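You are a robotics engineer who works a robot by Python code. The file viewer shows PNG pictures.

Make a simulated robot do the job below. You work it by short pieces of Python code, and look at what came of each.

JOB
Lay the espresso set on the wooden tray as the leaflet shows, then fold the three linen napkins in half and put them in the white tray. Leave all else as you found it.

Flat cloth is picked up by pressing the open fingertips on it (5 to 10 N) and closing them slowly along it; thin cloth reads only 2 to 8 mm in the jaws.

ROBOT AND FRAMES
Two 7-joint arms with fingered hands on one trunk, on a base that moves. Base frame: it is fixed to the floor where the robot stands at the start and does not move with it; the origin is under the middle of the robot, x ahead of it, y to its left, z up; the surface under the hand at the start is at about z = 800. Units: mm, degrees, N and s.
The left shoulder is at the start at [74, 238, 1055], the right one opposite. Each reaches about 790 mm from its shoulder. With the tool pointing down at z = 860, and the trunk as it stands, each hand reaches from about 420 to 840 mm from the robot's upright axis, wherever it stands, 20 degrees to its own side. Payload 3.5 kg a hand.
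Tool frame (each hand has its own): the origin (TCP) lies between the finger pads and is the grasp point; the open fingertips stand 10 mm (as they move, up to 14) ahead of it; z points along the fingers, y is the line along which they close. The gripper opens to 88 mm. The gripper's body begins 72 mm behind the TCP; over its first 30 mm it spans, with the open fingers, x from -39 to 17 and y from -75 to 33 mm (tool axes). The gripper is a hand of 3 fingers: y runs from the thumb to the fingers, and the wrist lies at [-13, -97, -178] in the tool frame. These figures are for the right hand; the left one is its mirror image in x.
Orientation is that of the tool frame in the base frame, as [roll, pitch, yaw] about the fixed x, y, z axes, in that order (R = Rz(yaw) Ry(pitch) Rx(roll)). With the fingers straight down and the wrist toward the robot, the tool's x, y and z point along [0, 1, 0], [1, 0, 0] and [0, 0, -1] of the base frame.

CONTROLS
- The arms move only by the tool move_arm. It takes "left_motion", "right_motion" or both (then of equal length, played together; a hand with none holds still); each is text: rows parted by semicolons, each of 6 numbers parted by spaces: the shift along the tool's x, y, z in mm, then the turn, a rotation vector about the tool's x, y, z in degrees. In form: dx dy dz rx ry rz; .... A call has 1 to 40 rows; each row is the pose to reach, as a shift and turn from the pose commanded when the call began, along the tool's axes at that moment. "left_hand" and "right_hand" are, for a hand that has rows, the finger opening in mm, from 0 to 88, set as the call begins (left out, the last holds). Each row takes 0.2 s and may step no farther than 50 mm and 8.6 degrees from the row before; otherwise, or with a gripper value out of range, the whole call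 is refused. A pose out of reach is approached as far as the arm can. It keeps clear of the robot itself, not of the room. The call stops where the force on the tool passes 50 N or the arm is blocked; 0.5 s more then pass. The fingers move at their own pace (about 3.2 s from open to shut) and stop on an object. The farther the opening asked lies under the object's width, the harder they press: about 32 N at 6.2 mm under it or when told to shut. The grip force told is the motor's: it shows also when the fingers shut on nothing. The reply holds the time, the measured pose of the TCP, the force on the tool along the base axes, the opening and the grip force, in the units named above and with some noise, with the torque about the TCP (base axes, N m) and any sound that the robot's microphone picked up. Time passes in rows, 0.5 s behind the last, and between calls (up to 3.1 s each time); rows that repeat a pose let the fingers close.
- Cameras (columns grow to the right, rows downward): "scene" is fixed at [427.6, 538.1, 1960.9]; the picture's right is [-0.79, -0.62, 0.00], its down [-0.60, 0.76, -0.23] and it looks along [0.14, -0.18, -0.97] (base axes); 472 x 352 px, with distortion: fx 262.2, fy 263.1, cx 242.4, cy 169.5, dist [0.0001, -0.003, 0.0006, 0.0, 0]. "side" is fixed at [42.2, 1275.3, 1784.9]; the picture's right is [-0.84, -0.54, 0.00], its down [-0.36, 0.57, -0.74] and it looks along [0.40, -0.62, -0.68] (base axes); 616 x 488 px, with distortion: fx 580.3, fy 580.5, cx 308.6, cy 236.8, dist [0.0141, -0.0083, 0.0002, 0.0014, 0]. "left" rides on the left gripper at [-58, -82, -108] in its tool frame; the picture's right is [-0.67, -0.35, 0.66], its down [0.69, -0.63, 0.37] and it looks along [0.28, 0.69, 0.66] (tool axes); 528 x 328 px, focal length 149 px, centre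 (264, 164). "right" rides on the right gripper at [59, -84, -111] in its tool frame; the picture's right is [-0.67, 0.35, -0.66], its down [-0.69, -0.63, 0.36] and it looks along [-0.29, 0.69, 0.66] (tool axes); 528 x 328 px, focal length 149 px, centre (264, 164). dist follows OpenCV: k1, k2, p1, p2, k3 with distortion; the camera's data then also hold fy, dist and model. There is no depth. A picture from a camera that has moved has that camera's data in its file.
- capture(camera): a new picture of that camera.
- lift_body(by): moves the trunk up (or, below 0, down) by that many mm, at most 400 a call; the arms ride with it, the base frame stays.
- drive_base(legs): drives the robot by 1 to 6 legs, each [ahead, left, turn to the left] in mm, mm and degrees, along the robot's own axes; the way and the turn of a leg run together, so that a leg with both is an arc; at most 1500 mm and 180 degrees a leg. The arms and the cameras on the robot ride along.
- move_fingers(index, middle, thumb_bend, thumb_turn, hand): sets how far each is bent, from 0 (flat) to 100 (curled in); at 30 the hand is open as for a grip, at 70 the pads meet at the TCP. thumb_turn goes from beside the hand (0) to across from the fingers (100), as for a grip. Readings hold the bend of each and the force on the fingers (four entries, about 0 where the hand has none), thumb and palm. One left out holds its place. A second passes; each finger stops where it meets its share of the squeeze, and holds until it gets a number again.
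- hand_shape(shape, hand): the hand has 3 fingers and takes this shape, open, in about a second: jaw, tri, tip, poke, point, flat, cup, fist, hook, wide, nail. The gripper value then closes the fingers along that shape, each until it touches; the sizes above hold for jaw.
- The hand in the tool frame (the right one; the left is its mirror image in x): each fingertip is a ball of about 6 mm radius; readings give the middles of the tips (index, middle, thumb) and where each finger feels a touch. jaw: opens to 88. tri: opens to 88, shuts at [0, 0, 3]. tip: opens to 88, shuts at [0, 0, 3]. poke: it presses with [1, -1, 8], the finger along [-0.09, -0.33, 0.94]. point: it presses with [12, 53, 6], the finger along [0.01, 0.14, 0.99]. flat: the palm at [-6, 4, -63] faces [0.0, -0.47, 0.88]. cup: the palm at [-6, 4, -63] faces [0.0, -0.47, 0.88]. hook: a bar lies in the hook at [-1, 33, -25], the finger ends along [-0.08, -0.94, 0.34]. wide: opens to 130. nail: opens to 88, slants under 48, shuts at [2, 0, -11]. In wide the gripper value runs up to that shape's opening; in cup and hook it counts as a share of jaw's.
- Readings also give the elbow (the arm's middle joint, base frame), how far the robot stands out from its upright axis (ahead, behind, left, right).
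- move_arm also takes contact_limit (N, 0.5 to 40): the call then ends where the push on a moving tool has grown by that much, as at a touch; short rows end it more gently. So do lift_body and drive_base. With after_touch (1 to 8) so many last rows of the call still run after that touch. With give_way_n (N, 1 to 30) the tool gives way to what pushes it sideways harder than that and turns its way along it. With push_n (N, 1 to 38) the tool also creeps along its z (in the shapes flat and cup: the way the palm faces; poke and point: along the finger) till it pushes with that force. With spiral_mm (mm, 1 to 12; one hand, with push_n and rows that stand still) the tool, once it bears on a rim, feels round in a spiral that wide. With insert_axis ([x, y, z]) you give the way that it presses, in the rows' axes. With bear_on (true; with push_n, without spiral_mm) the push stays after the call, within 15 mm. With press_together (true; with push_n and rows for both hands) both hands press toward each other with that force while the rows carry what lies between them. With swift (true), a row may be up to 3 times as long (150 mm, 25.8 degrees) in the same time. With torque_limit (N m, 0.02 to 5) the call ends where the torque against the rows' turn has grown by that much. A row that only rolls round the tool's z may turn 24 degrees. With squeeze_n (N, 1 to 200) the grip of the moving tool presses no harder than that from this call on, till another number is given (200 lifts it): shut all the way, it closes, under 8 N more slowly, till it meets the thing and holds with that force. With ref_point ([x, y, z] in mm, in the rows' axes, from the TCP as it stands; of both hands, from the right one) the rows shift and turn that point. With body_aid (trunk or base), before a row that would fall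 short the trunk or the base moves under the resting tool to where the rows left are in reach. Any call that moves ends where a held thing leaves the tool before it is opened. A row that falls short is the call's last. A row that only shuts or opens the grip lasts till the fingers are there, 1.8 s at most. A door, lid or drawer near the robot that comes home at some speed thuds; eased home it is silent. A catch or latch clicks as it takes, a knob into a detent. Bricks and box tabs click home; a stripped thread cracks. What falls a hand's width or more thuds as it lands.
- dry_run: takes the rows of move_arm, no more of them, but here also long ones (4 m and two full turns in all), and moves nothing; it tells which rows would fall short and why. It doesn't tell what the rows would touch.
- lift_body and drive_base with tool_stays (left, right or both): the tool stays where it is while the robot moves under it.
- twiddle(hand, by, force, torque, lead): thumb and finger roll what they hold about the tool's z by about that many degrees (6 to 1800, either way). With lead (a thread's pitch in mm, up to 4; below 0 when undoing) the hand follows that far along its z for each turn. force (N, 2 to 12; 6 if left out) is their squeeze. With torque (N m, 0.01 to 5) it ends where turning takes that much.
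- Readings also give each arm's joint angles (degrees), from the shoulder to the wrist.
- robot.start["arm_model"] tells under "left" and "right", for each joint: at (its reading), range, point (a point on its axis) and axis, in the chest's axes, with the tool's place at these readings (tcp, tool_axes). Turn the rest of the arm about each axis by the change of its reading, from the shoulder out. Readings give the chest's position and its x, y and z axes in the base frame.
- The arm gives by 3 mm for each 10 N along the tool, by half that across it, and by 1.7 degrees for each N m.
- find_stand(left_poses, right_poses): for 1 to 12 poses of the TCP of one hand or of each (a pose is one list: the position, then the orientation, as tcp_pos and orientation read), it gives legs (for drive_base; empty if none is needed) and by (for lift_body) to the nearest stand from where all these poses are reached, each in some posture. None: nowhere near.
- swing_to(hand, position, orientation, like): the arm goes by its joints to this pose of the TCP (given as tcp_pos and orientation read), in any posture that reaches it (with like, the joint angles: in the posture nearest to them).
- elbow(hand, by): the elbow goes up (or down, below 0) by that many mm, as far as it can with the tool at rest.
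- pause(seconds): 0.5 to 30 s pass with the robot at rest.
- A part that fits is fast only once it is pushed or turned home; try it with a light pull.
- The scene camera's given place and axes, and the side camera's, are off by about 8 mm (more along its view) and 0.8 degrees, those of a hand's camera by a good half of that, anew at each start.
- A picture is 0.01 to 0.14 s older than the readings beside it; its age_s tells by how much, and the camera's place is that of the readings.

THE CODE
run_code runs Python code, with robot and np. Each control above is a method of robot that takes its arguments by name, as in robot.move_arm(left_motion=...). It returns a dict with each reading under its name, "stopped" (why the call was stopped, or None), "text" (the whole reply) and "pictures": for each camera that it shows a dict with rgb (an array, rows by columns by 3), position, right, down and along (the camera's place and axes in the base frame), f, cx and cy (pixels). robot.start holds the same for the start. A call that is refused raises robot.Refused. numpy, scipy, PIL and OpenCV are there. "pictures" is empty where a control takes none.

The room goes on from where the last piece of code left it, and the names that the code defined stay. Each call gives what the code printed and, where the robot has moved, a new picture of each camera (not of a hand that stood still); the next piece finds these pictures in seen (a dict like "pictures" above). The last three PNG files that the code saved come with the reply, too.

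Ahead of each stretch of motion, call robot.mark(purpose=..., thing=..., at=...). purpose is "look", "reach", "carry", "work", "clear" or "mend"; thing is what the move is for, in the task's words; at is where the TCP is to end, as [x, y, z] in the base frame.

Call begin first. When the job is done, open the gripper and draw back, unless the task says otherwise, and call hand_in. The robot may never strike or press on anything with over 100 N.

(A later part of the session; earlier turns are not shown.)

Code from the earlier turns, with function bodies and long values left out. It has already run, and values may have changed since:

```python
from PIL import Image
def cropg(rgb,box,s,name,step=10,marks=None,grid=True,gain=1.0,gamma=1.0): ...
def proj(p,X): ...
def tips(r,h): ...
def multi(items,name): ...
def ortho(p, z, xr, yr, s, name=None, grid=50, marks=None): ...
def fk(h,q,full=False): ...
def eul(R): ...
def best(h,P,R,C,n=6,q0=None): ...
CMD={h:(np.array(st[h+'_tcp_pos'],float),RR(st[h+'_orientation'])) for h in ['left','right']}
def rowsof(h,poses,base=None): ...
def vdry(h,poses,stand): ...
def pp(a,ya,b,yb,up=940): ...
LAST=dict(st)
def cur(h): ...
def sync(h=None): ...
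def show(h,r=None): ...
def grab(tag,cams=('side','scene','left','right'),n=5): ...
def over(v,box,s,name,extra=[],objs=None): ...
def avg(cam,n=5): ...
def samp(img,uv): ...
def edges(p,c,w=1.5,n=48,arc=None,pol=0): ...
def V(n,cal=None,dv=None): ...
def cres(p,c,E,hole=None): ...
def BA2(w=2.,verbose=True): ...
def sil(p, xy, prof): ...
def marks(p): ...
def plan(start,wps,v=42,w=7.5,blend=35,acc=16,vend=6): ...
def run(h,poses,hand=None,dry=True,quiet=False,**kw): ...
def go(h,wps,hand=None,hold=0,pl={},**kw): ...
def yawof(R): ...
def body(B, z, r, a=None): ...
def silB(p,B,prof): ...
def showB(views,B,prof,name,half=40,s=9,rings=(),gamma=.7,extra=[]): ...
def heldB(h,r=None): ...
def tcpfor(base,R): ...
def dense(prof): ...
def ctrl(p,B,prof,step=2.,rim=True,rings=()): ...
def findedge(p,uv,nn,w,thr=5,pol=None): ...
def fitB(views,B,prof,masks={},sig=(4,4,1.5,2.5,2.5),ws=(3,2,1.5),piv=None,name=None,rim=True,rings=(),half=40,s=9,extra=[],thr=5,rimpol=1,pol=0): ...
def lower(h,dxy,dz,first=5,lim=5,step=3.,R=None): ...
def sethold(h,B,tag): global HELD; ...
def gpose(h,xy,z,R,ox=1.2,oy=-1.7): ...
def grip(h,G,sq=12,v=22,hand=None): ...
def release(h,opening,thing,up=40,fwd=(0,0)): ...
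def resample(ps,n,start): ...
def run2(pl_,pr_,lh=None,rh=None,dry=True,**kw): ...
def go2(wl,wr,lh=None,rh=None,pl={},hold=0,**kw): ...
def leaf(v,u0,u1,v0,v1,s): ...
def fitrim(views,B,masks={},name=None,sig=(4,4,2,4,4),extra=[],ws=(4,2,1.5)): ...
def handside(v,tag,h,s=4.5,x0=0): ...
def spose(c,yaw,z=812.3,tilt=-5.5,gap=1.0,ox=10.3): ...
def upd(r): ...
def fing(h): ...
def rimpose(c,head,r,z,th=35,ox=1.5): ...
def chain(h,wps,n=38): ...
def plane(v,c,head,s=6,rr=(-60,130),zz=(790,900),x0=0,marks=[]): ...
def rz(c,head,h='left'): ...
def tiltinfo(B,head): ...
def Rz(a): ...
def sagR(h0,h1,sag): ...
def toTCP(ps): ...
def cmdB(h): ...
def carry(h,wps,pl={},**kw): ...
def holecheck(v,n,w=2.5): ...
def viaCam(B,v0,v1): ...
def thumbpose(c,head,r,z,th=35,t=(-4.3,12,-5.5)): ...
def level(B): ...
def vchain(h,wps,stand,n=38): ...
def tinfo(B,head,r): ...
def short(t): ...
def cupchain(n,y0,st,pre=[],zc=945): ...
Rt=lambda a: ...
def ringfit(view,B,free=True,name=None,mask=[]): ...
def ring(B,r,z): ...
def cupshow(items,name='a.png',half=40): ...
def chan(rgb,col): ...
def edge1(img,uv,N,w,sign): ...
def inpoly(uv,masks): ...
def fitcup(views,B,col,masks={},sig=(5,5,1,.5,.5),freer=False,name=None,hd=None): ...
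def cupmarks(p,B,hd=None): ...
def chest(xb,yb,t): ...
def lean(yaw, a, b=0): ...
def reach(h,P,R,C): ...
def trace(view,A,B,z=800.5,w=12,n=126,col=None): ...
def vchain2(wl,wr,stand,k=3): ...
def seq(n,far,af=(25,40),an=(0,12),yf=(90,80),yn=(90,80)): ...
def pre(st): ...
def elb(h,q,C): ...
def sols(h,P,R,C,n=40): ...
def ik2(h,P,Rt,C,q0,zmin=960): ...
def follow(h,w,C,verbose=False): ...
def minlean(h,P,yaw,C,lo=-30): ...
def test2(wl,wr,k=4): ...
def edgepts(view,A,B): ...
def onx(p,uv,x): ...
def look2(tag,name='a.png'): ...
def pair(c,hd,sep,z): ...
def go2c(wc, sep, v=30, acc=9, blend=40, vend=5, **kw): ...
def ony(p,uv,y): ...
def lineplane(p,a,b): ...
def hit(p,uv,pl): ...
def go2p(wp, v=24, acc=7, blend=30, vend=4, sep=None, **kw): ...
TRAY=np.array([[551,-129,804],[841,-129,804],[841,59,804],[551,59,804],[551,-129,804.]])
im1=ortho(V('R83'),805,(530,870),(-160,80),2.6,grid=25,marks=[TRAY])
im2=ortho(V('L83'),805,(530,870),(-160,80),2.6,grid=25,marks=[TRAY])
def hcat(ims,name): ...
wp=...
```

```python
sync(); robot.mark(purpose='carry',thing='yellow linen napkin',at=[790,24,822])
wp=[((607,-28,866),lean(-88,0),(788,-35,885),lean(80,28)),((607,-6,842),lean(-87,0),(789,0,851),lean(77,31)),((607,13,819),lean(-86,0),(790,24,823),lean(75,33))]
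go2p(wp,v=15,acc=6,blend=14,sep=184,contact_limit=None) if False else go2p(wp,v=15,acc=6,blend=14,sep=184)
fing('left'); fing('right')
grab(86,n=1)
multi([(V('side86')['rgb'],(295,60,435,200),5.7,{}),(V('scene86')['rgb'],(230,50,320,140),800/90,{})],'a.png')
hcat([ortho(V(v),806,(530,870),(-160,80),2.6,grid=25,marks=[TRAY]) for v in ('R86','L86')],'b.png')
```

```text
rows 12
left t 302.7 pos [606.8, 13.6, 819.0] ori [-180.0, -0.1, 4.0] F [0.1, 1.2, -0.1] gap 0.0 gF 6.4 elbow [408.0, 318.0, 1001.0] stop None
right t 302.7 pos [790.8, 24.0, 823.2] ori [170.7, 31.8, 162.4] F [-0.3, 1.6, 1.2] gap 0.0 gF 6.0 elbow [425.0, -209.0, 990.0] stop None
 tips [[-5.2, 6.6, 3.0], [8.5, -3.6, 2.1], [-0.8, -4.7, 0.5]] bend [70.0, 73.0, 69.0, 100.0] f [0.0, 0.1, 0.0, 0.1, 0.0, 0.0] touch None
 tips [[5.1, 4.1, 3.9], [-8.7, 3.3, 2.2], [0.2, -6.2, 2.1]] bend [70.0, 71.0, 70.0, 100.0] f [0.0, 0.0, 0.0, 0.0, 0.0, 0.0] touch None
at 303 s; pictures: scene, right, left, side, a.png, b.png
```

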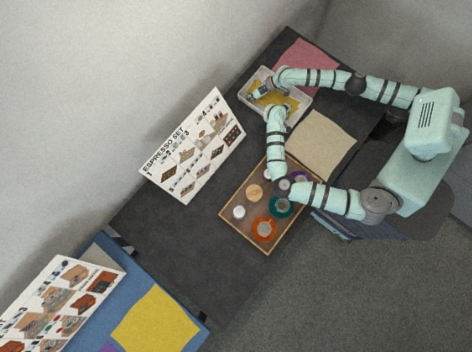

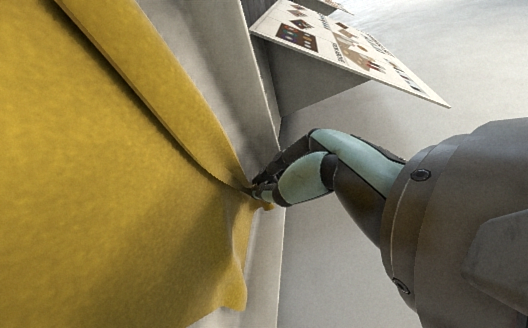

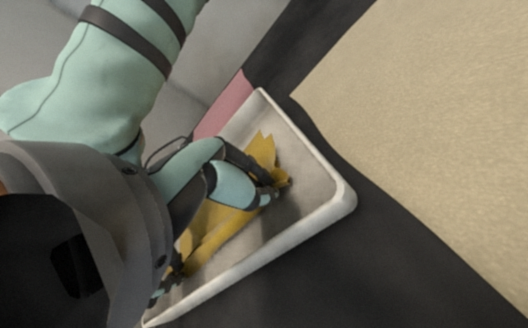

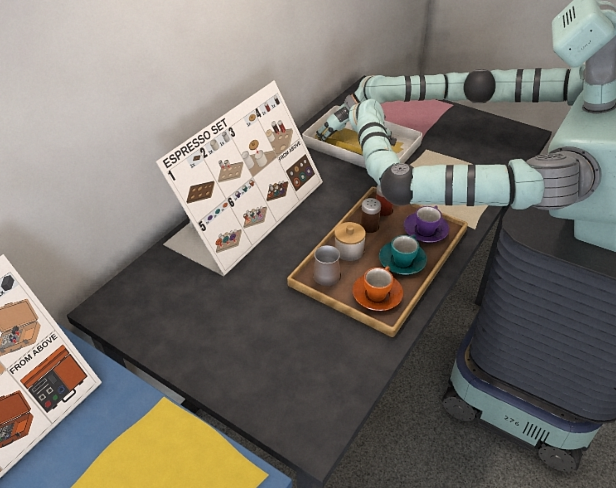

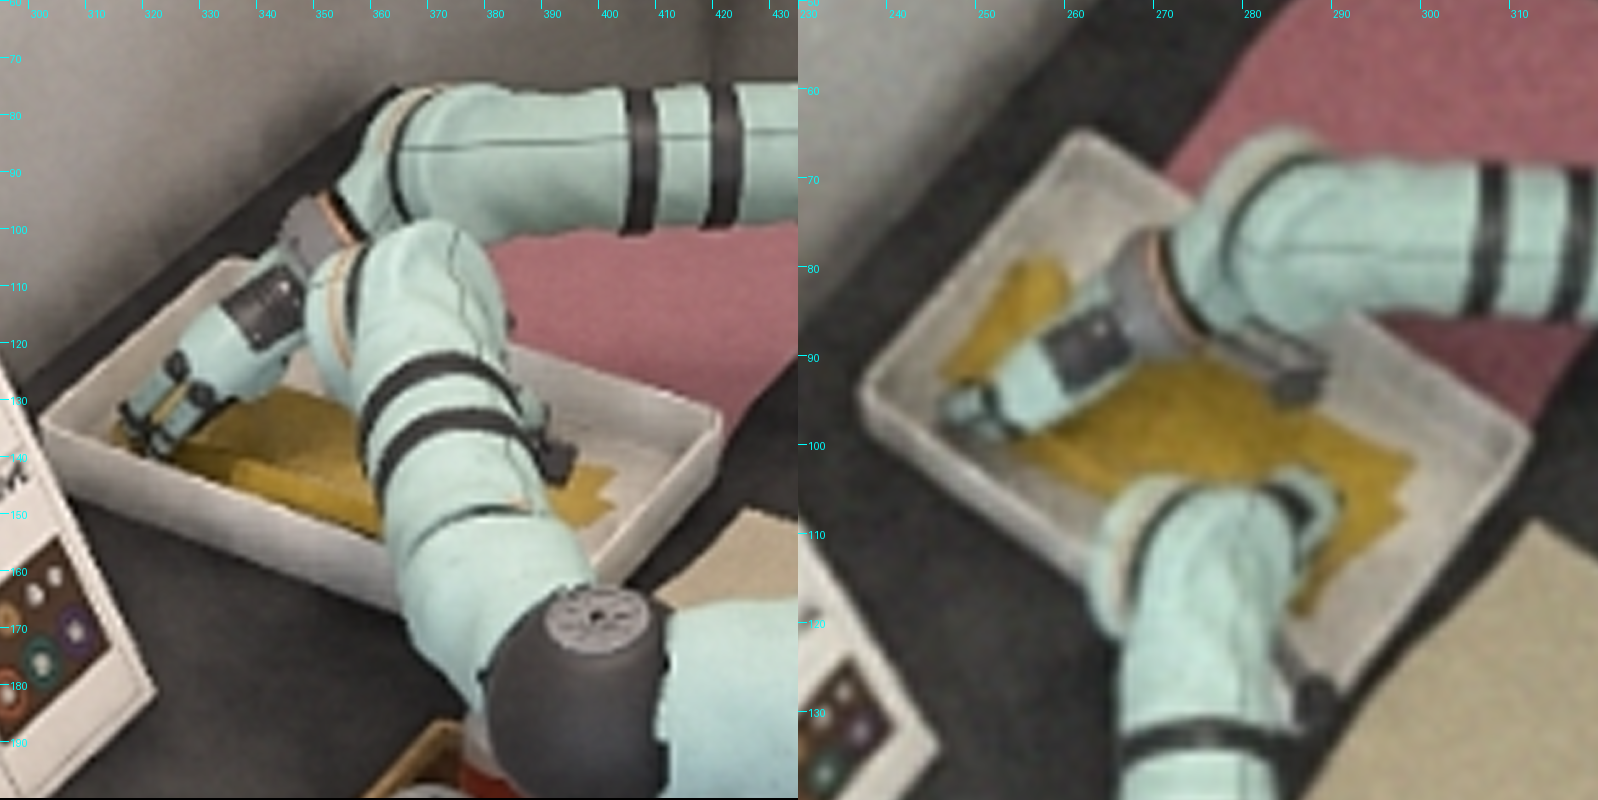

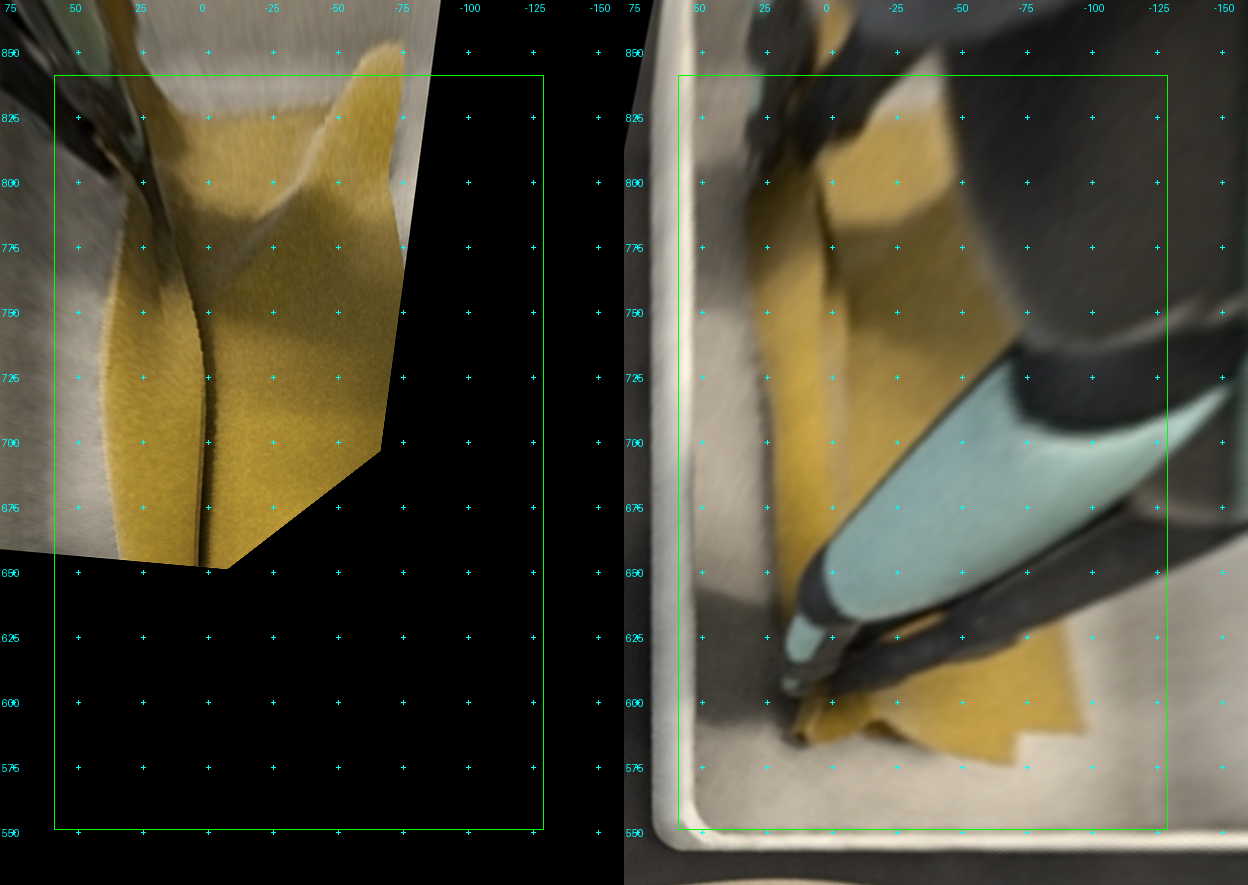

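```python
sync(); Pl,Rl=CMD['left']; Pr,Rr=CMD['right']
run2([(Pl+[-.5,0,0],Rl),(Pl+[-1,-1,1],Rl),(Pl+[-1.5,-2,1],Rl)],[(Pr+[0,2,4],Rr),(Pr+[.5,6,11],Rr),(Pr+[1,9,16],Rr)])
grab(87,('right','scene'),n=1)
hcat([ortho(V(v),806,(530,870),(-160,80),2.6,grid=25,marks=[TRAY]) for v in ('R87','scene87')],'b.png')
```

```text
left t 303.8 pos [605.5, 11.7, 820.4] ori [-180.0, -0.1, 4.0] F [1.2, 1.4, -0.1] gap 0.0 gF 6.0 elbow [409.0, 318.0, 1007.0] stop None
right t 303.8 pos [792.5, 32.7, 839.1] ori [170.6, 31.6, 162.3] F [-1.1, -0.3, -0.9] gap 0.0 gF 6.1 elbow [425.0, -196.0, 1002.0] stop None
at 304 s; pictures: scene, right, side, b.png
```

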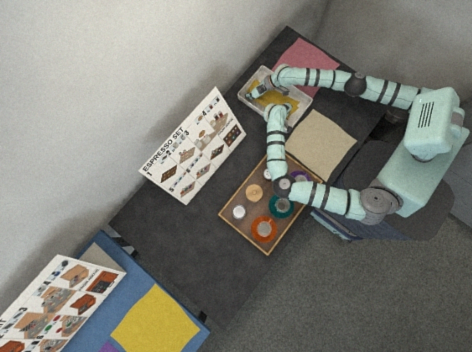

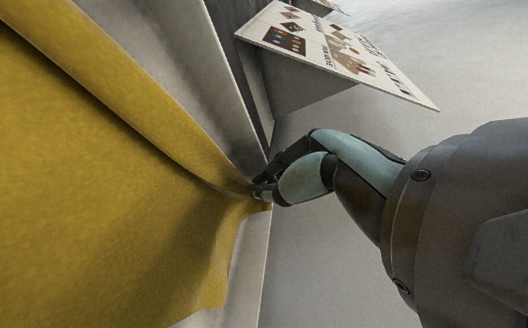

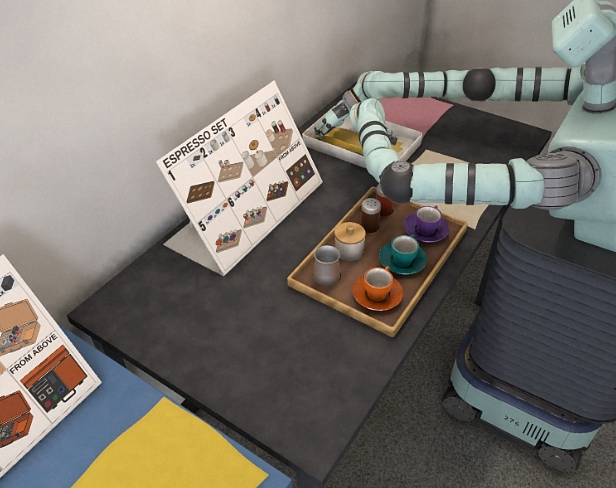

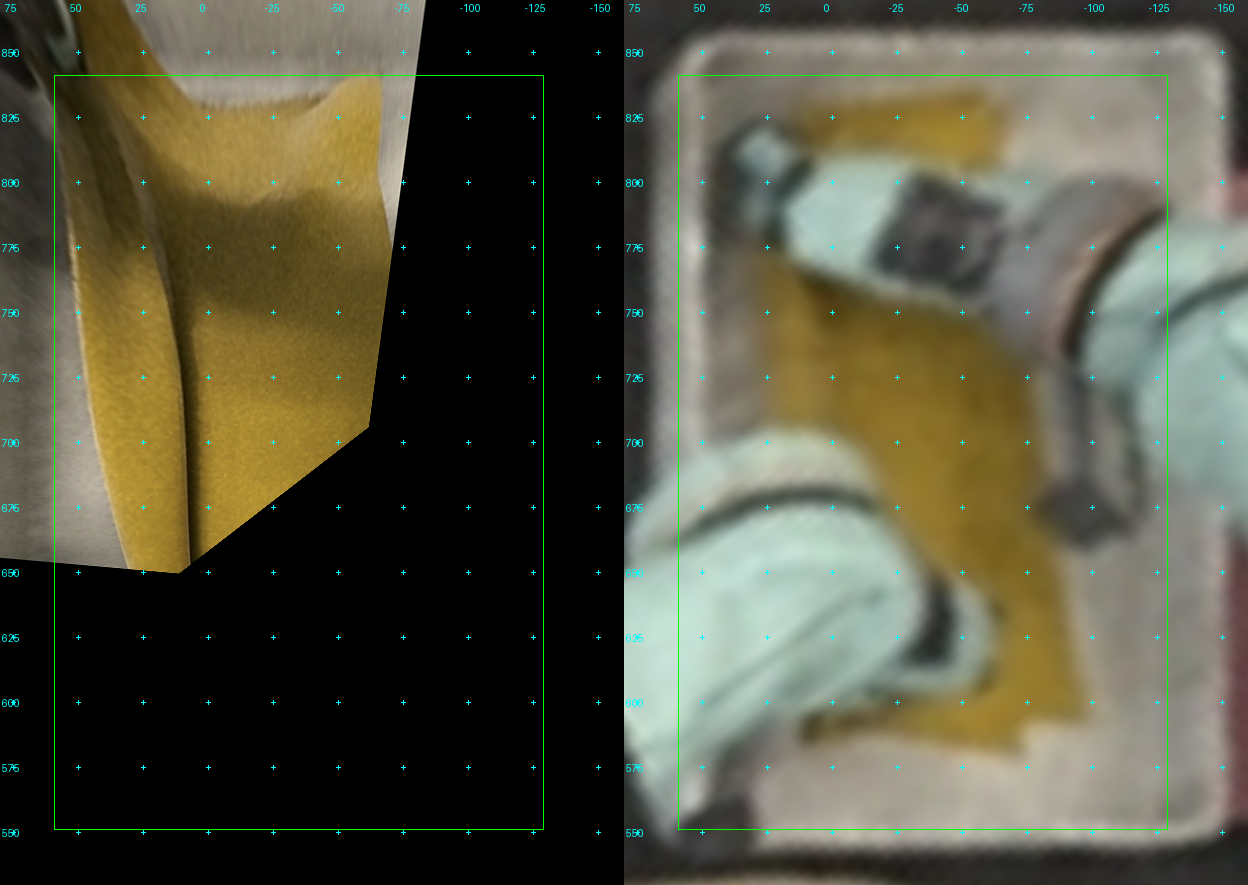

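```python
sync(); Pl,Rl=CMD['left']; Pr,Rr=CMD['right']
robot.mark(purpose='clear',thing='yellow linen napkin',at=[785,25,900])
zs=[1,2,3,5,9,17,30,46,60]
run2([(Pl+[0,min(z,6)*.7,z],Rl) for z in zs],[(Pr+[-z*.1,-z*.1,z+2],Rr) for z in zs],30,30,squeeze_n=12)
grab(88,n=2)
hcat([ortho(V(v),806,(530,870),(-160,80),2.2,grid=25,marks=[TRAY]) for v in ('R88','L88','scene88')],'b.png')
```

```text
left t 306.6 pos [605.1, 15.6, 880.1] ori [-180.0, -0.1, 4.0] F [1.1, 1.0, -1.2] gap 29.1 gF 0.0 elbow [410.0, 323.0, 1038.0] stop None
right t 306.6 pos [785.7, 26.9, 901.3] ori [170.6, 31.7, 162.4] F [-1.6, 1.3, 1.1] gap 29.2 gF 0.0 elbow [434.0, -229.0, 1029.0] stop None
at 307 s; pictures: scene, right, left, side, b.png
```

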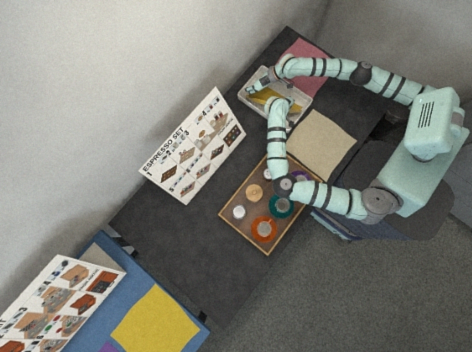

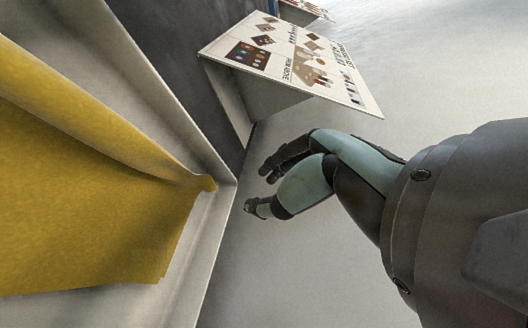

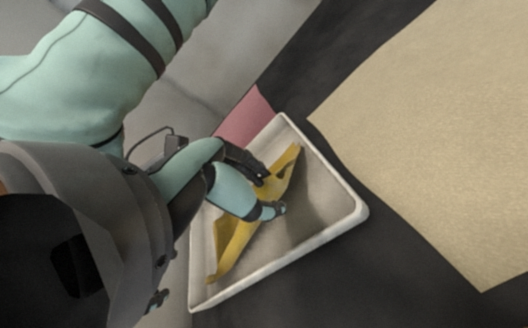

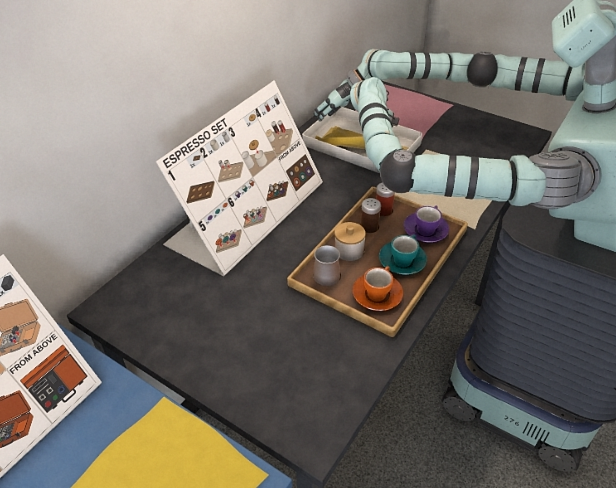

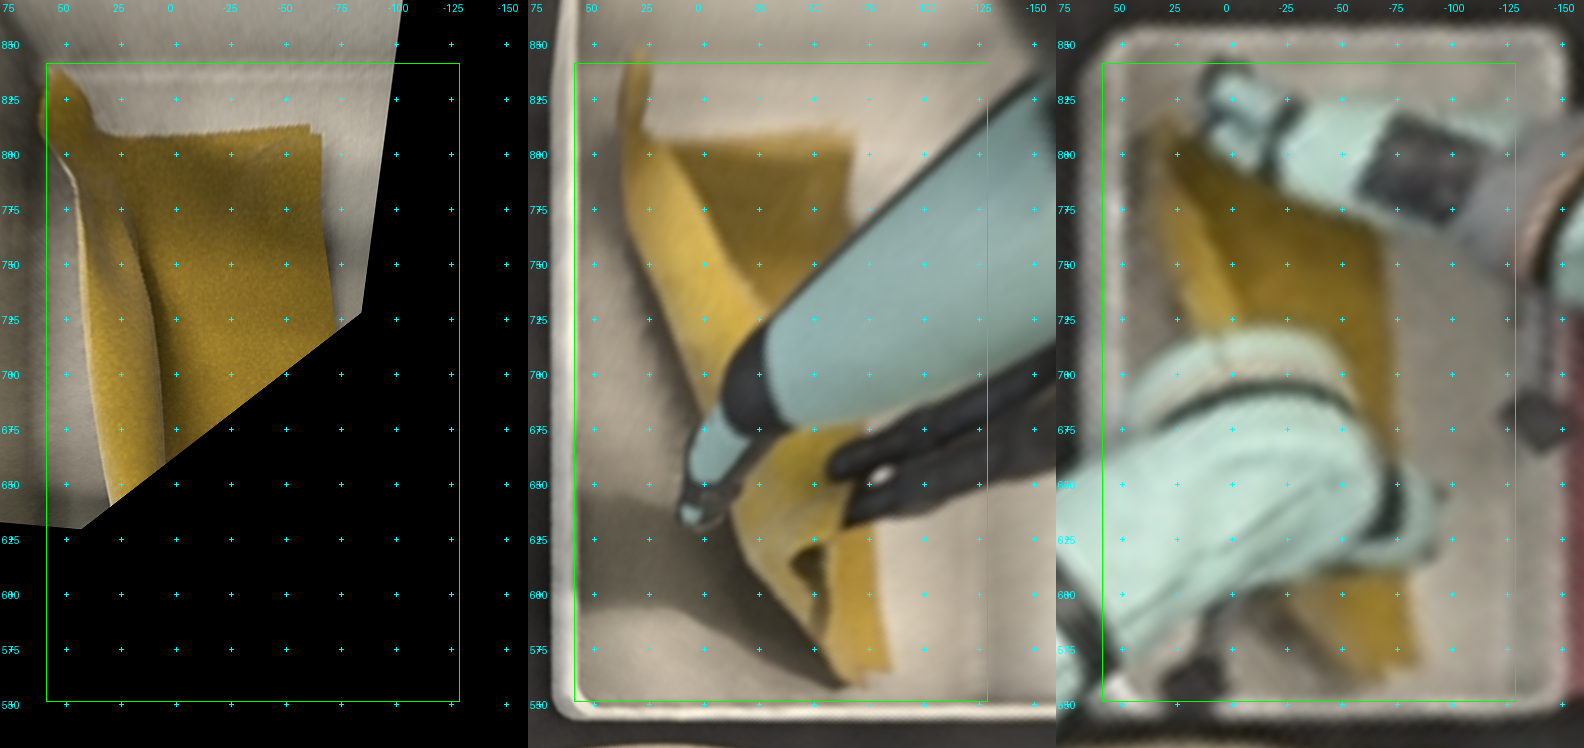

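```python
fing('left'); print(tips(LAST,'left'))
grab(89,('left',),n=5)
cropg(V('L89')['rgb'],(225,135,315,225),11,'a.png',gamma=.7,marks=[proj(V('L89'),t[None]) for t in tips(LAST,'left')])
```

```text
tips [[-5.1, 21.0, 4.0], [8.9, 21.7, 2.4], [0.0, -21.8, 2.4]] bend [56.0, 56.0, 57.0, 100.0] f [0.1, 0.1, 0.0, 0.0, 0.0, 0.0] touch None
[[601.5  -5.7 876.1]
 [615.5  -5.4 877.7]
 [603.6  37.3 877.7]]
at 307 s; pictures: a.png
```

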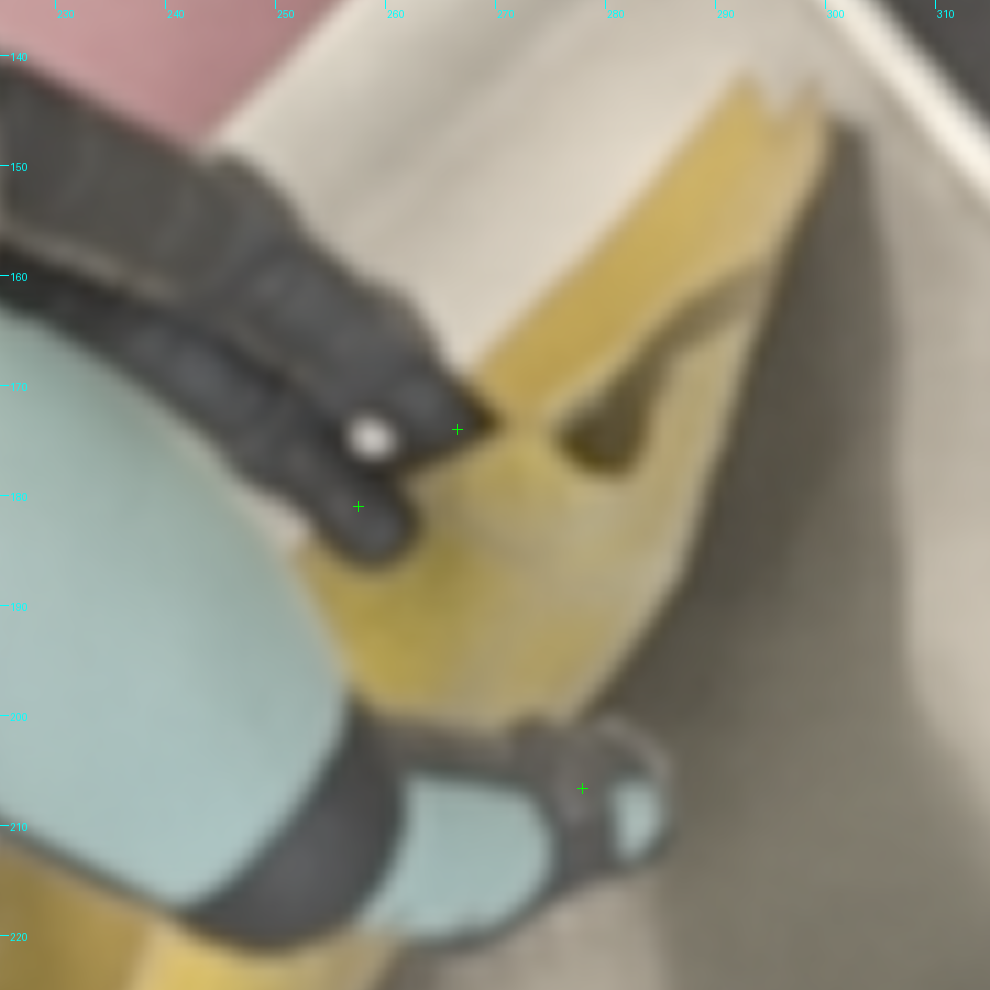

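```python
sync(); robot.mark(purpose='mend',thing='yellow linen napkin',at=[599,24,816])
Pl,Rl=CMD['left']; R1=lean(-88,-14,2)
go('left',[(np.array([602,16,850]),lean(-87,-8,1)),(np.array([598,24,820]),R1)],hand=20,pl=dict(v=14,acc=6,blend=15,vend=3))
a=CMD['left']
r=run('left',[(a[0]+[0,0,-2],R1)]*4,push_n=4,dry=False); fing('left'); print(tips(LAST,'left'))
grab(90,('left','right','scene'),n=2)
cropg(V('L90')['rgb'],(225,125,325,225),9,'a.png',gamma=.7,marks=[proj(V('L90'),t[None]) for t in tips(LAST,'left')])
hcat([ortho(V(v),806,(530,870),(-160,80),2.2,grid=25,marks=[TRAY]) for v in ('R90','L90','scene90')],'b.png')
```

```text
left t 308.4 pos [598.3, 24.2, 820.2] ori [-177.2, 14.0, 2.6] F [0.6, -0.2, -0.6] gap 20.2 gF 0.0 elbow [419.0, 292.0, 1007.0] stop None
   ["left joints allow a turn about the tool's z of: [30.0, -140.0]"]
left t 309.7 pos [597.8, 23.6, 818.6] ori [-177.6, 13.7, 2.5] F [1.5, -0.1, 4.8] gap 19.6 gF 0.1 elbow [419.0, 292.0, 1005.0] stop None
   ['left_mean force: [1.37, -0.44, 4.53]', 'right_mean force: [-1.23, 1.14, 1.36]', "left joints allow a turn about the tool's z of: [30.0, -140.0]"]
 tips [[-4.8, 16.5, 3.2], [8.4, 13.4, 2.4], [-0.1, -17.5, 2.9]] bend [62.0, 63.0, 62.0, 100.0] f [0.0, 0.0, 0.1, 0.0, 0.0, 0.0] touch None
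[[592.9   7.  816. ]
 [605.8  10.7 813.7]
 [596.4  41.2 816.5]]
at 310 s; pictures: scene, left, side, a.png, b.png
```

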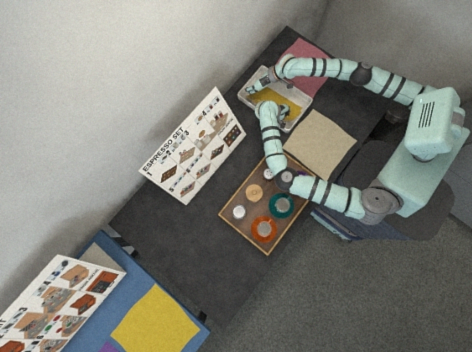

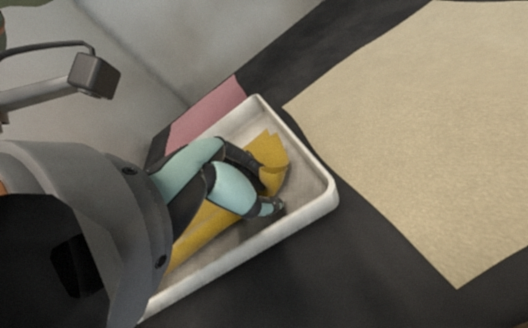

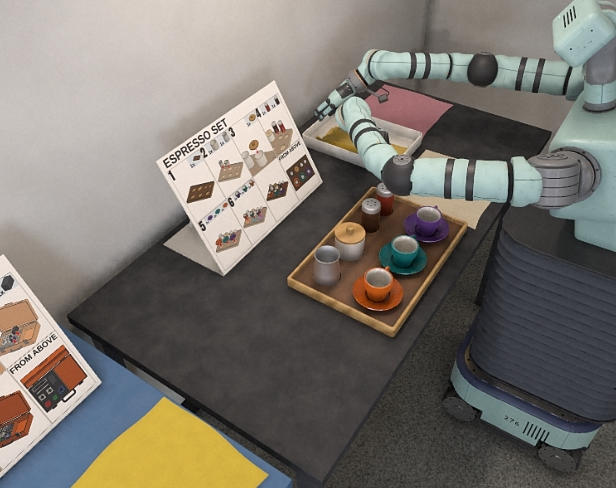

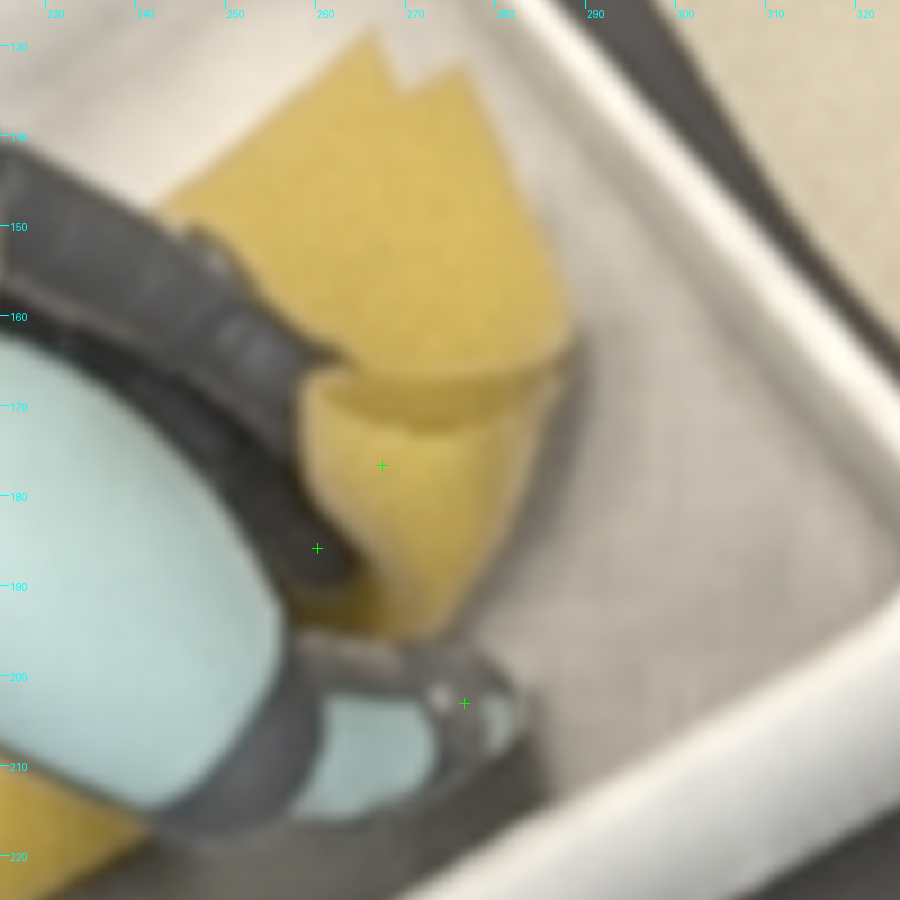

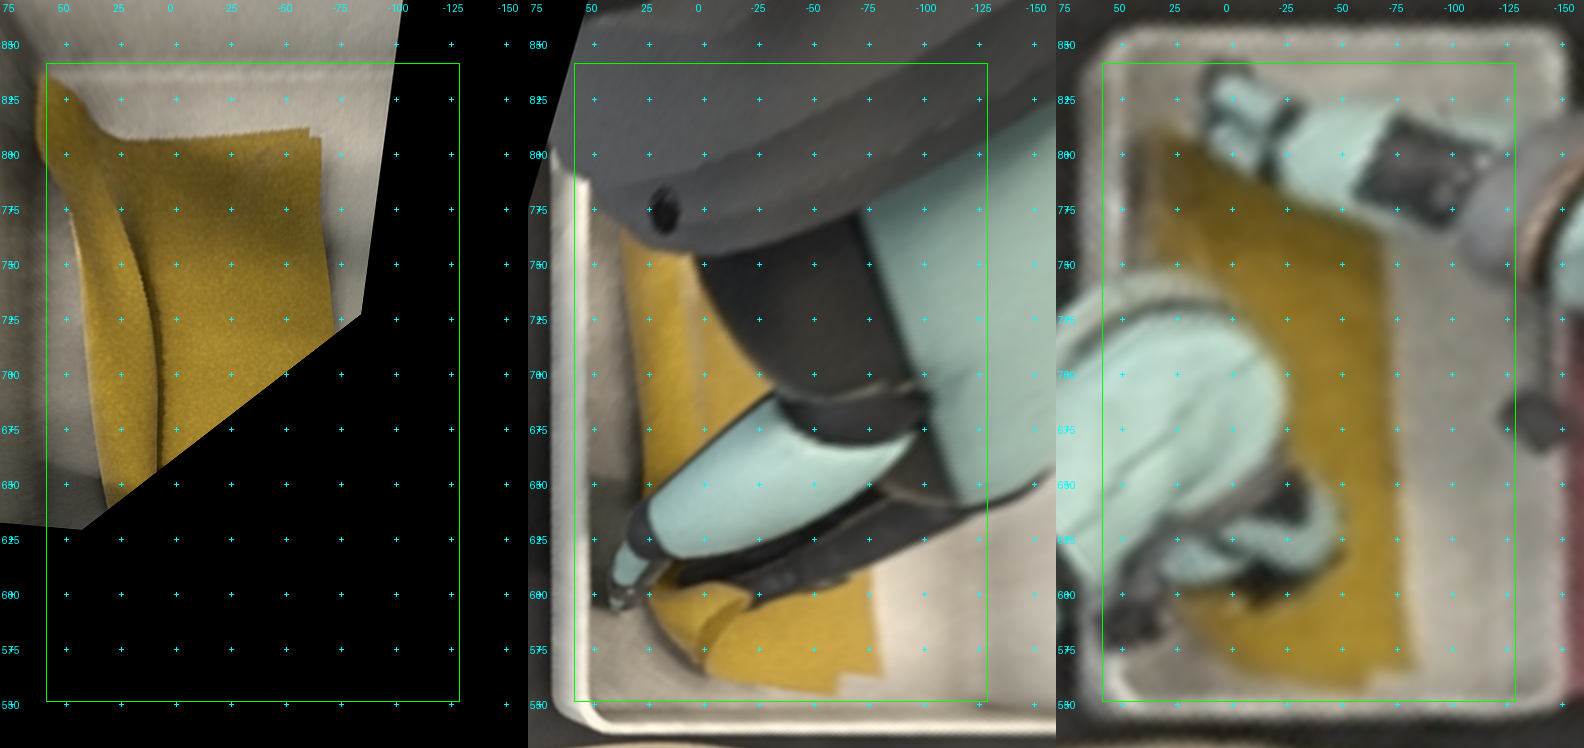

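```python
r=upd(robot.move_fingers(index=22,hand='left')); print(r['stopped']); fing('left'); show('left'); print(tips(LAST,'left'))
grab(91,('left','right','scene'),n=2)
cropg(V('L91')['rgb'],(215,115,325,225),8,'a.png',gamma=.7,marks=[proj(V('L91'),t[None]) for t in tips(LAST,'left')])
hcat([ortho(V(v),806,(530,870),(-160,80),2.2,grid=25,marks=[TRAY]) for v in ('R91','L91','scene91')],'b.png')
```

```text
None
 tips [[-5.9, 44.9, 2.6], [8.5, 14.7, 3.1], [-0.1, -17.5, 2.9]] bend [35.0, 63.0, 61.0, 100.0] f [0.1, 0.0, 0.0, 0.0, 0.0, 0.0] touch None
left t 311.0 pos [598.0, 23.9, 818.7] ori [-177.6, 13.7, 2.5] F [1.1, 0.4, 4.4] gap 46.8 gF 0.0 elbow [419.0, 292.0, 1005.0] stop None
[[593.2 -21.1 815.7]
 [606.    9.7 813.1]
 [596.6  41.5 816.6]]
at 311 s; pictures: scene, left, side, a.png, b.png
```

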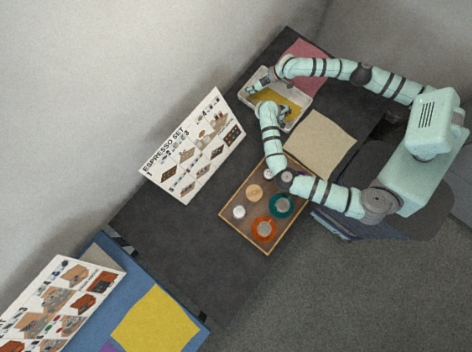

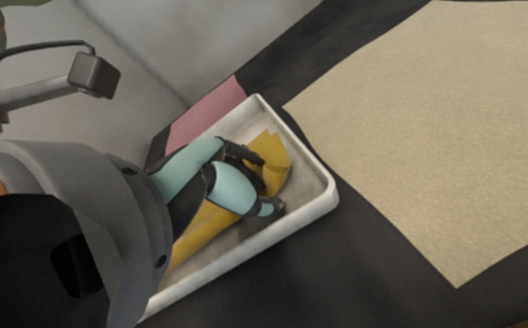

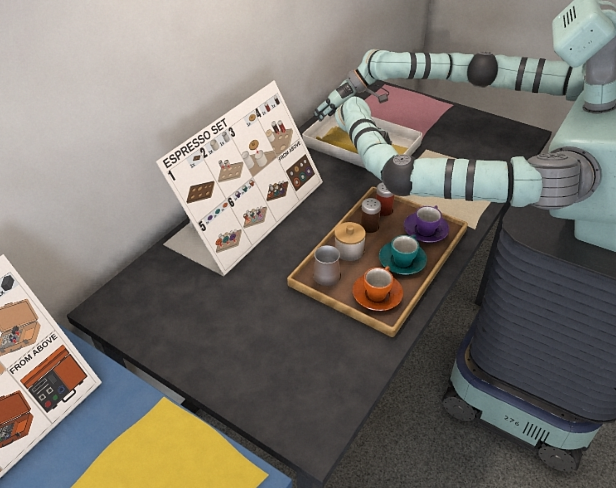

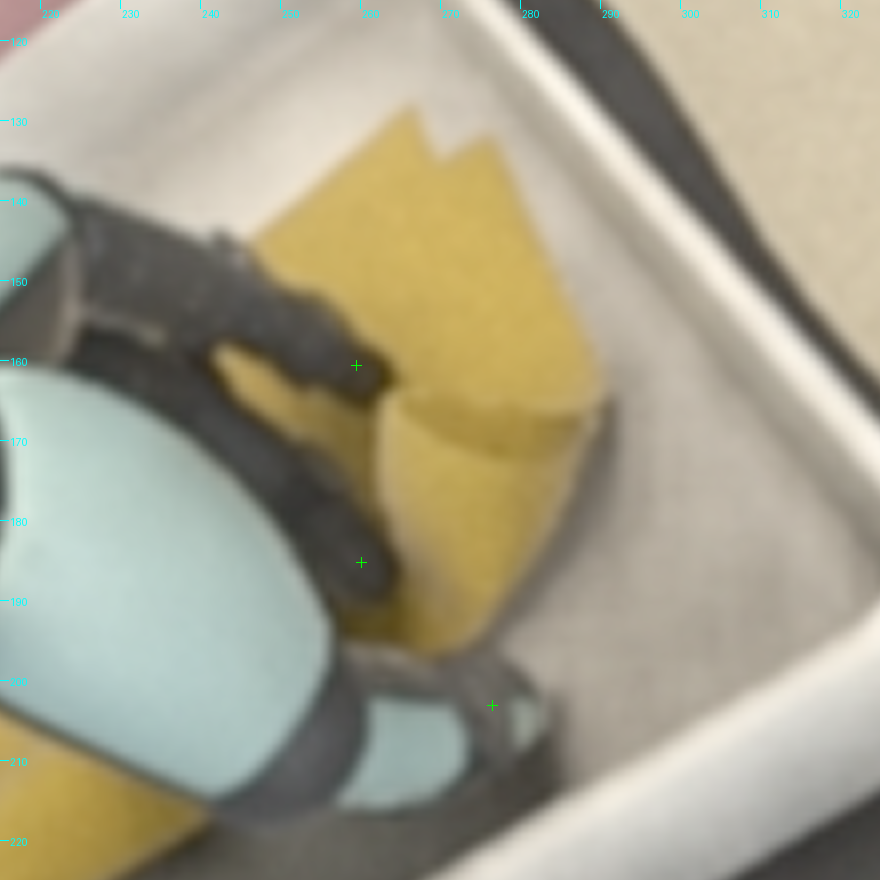

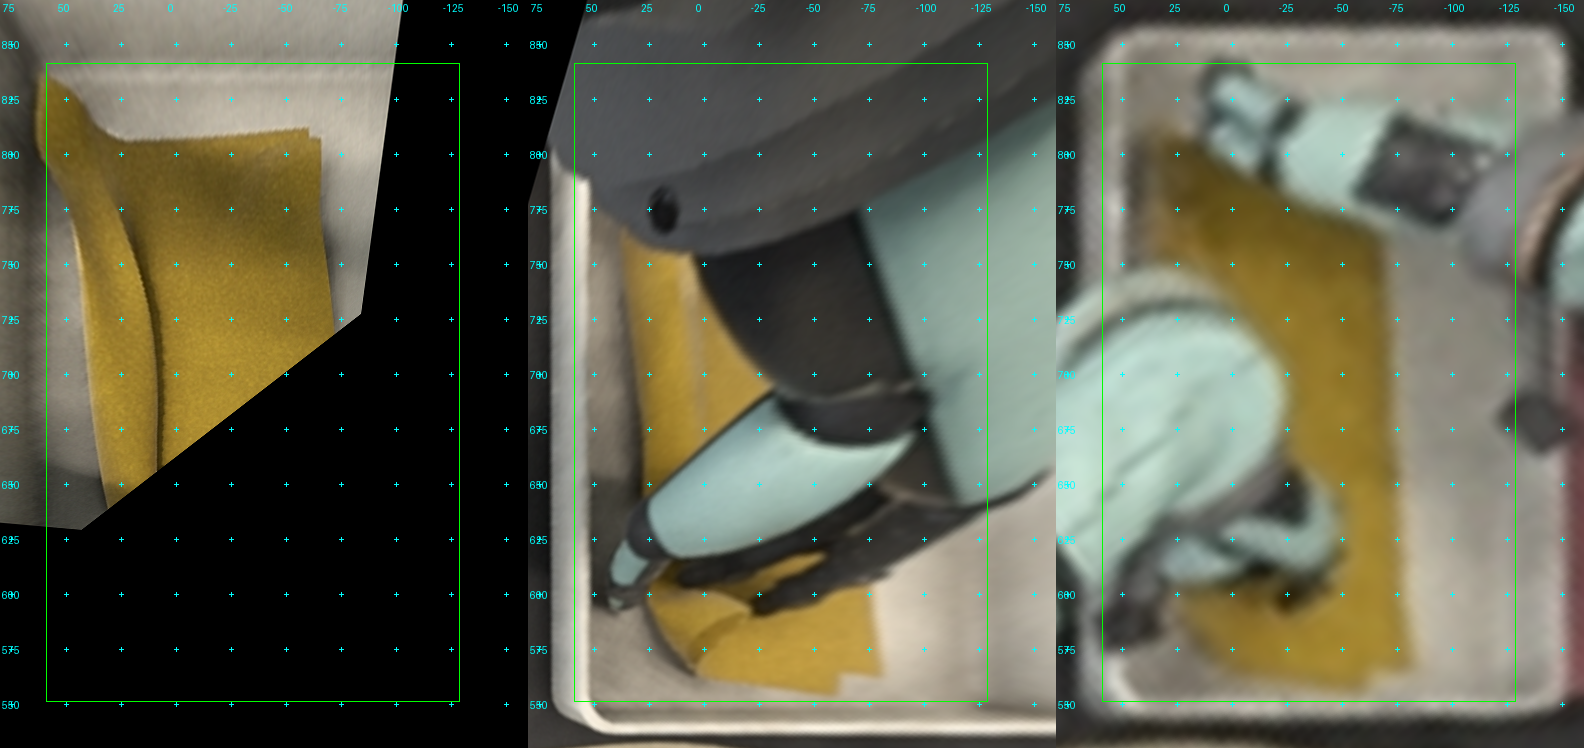

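```python
sync('left'); P,R=CMD['left']; robot.mark(purpose='clear',thing='yellow linen napkin',at=[595,10,885])
run('left',[(P+[0,-2,4],R),(P+[0,-6,12],R),(P+[0,-11,25],R),(P+[-2,-14,45],R),(P+[-4,-15,66],R)])
grab(92,n=2)
cropg(V('L92')['rgb'],(170,115,370,315),4.5,'a.png',gamma=.7)
hcat([ortho(V(v),806,(530,870),(-160,80),2.2,grid=25,marks=[TRAY]) for v in ('R92','L92','scene92')],'b.png')
```

```text
left t 312.6 pos [594.1, 8.9, 882.6] ori [-177.4, 13.8, 2.5] F [-0.4, -0.3, -1.4] gap 60.9 gF 0.1 elbow [423.0, 287.0, 1039.0] stop None
   ["left joints allow a turn about the tool's z of: [30.0, -110.0]"]
at 313 s; pictures: scene, left, side, a.png, b.png
```

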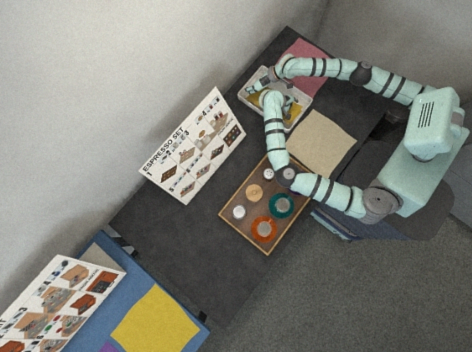

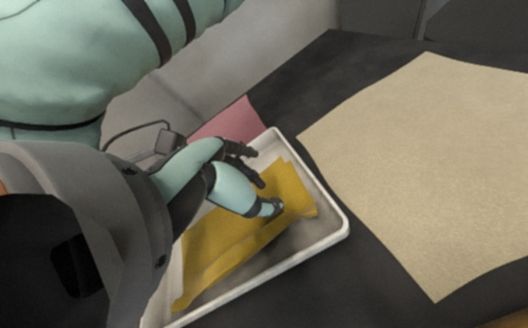

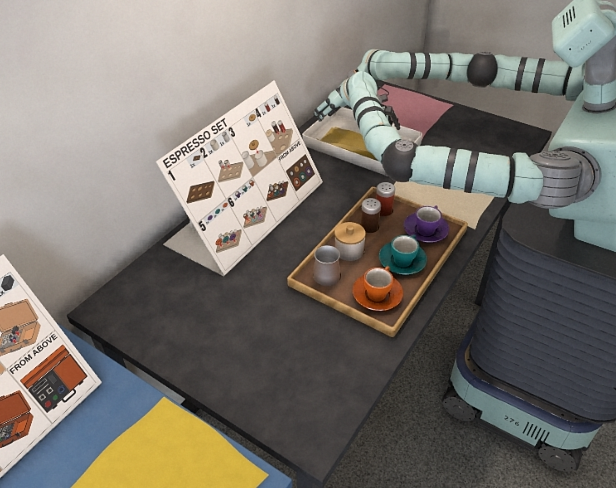

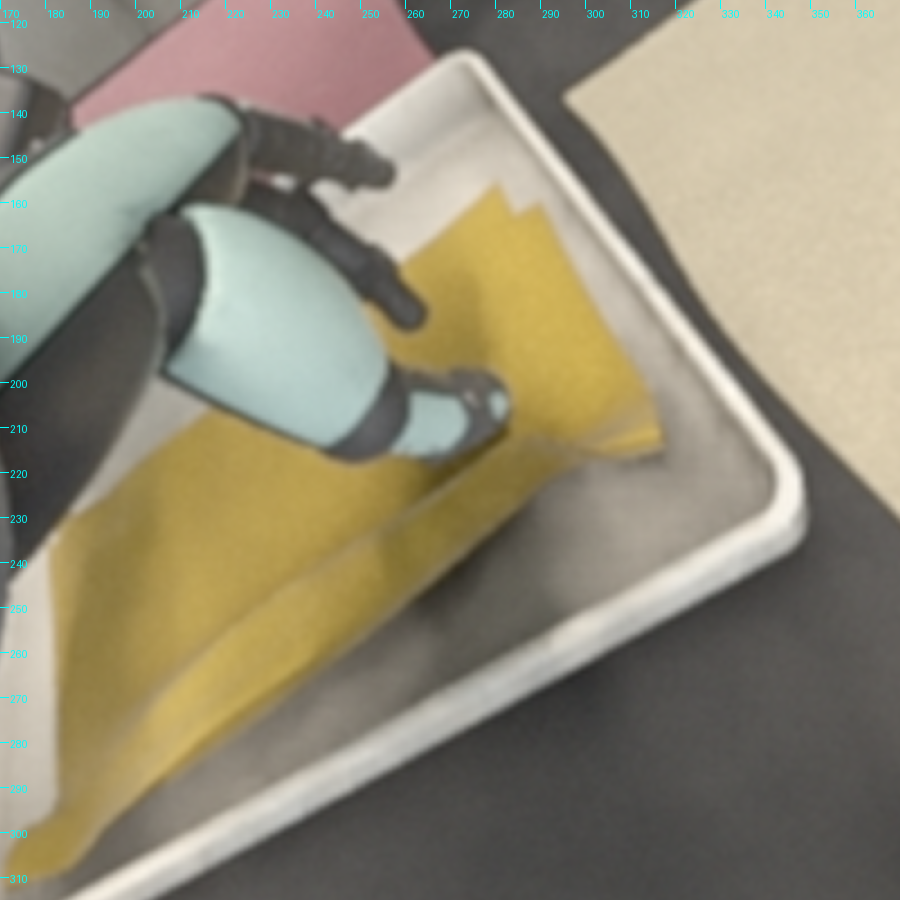

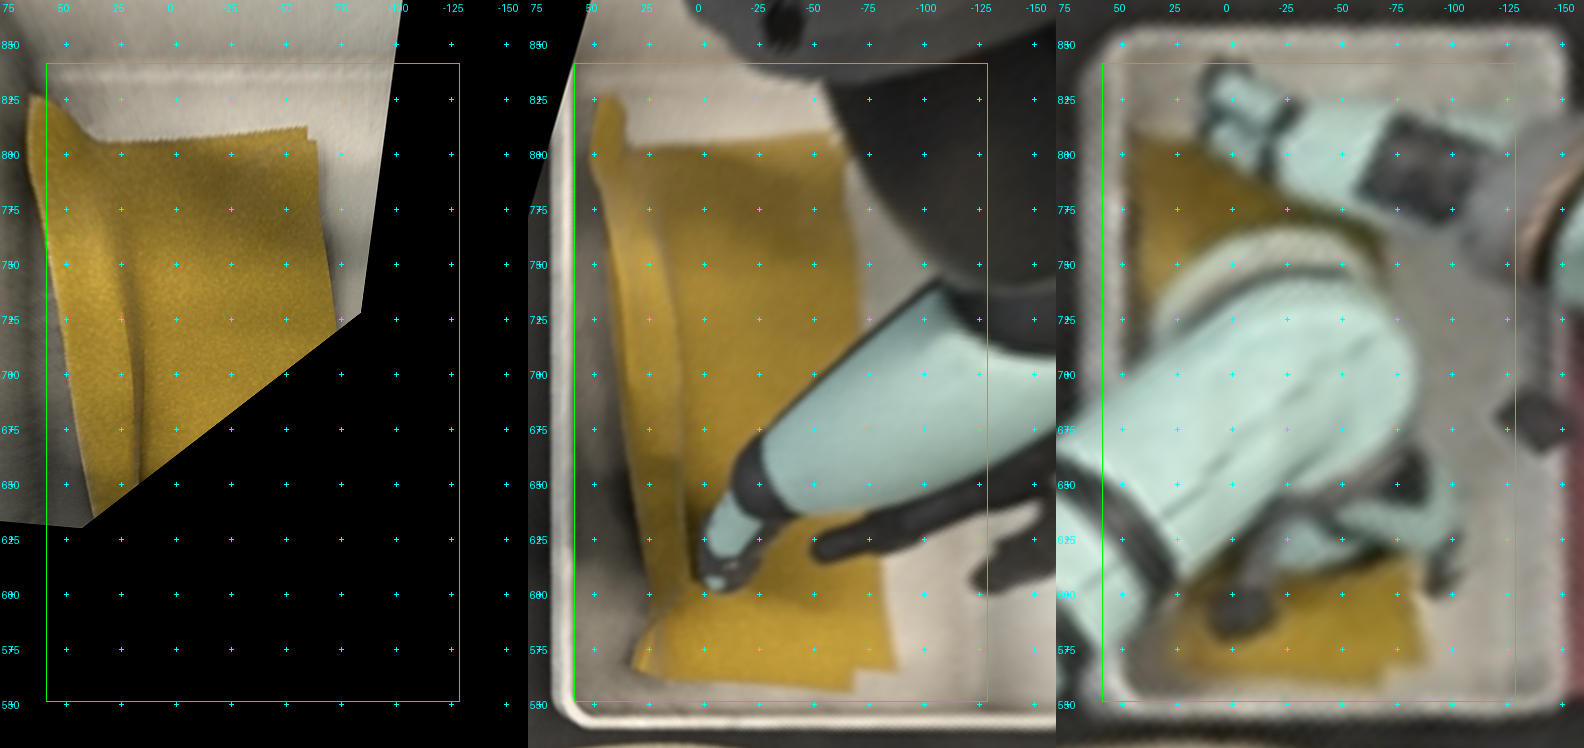

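```python
print(V('R92')['position'],V('L92')['position'])
cropg(V('side92')['rgb'],(300,105,400,175),10,'a.png',gamma=.8)
cropg(V('R92')['rgb'],(0,0,260,320),3.4,'b.png',gamma=.8)
```

```text
[660.7 -45.3 951. ] [ 561.    94.  1015.7]
at 313 s; pictures: a.png, b.png
```

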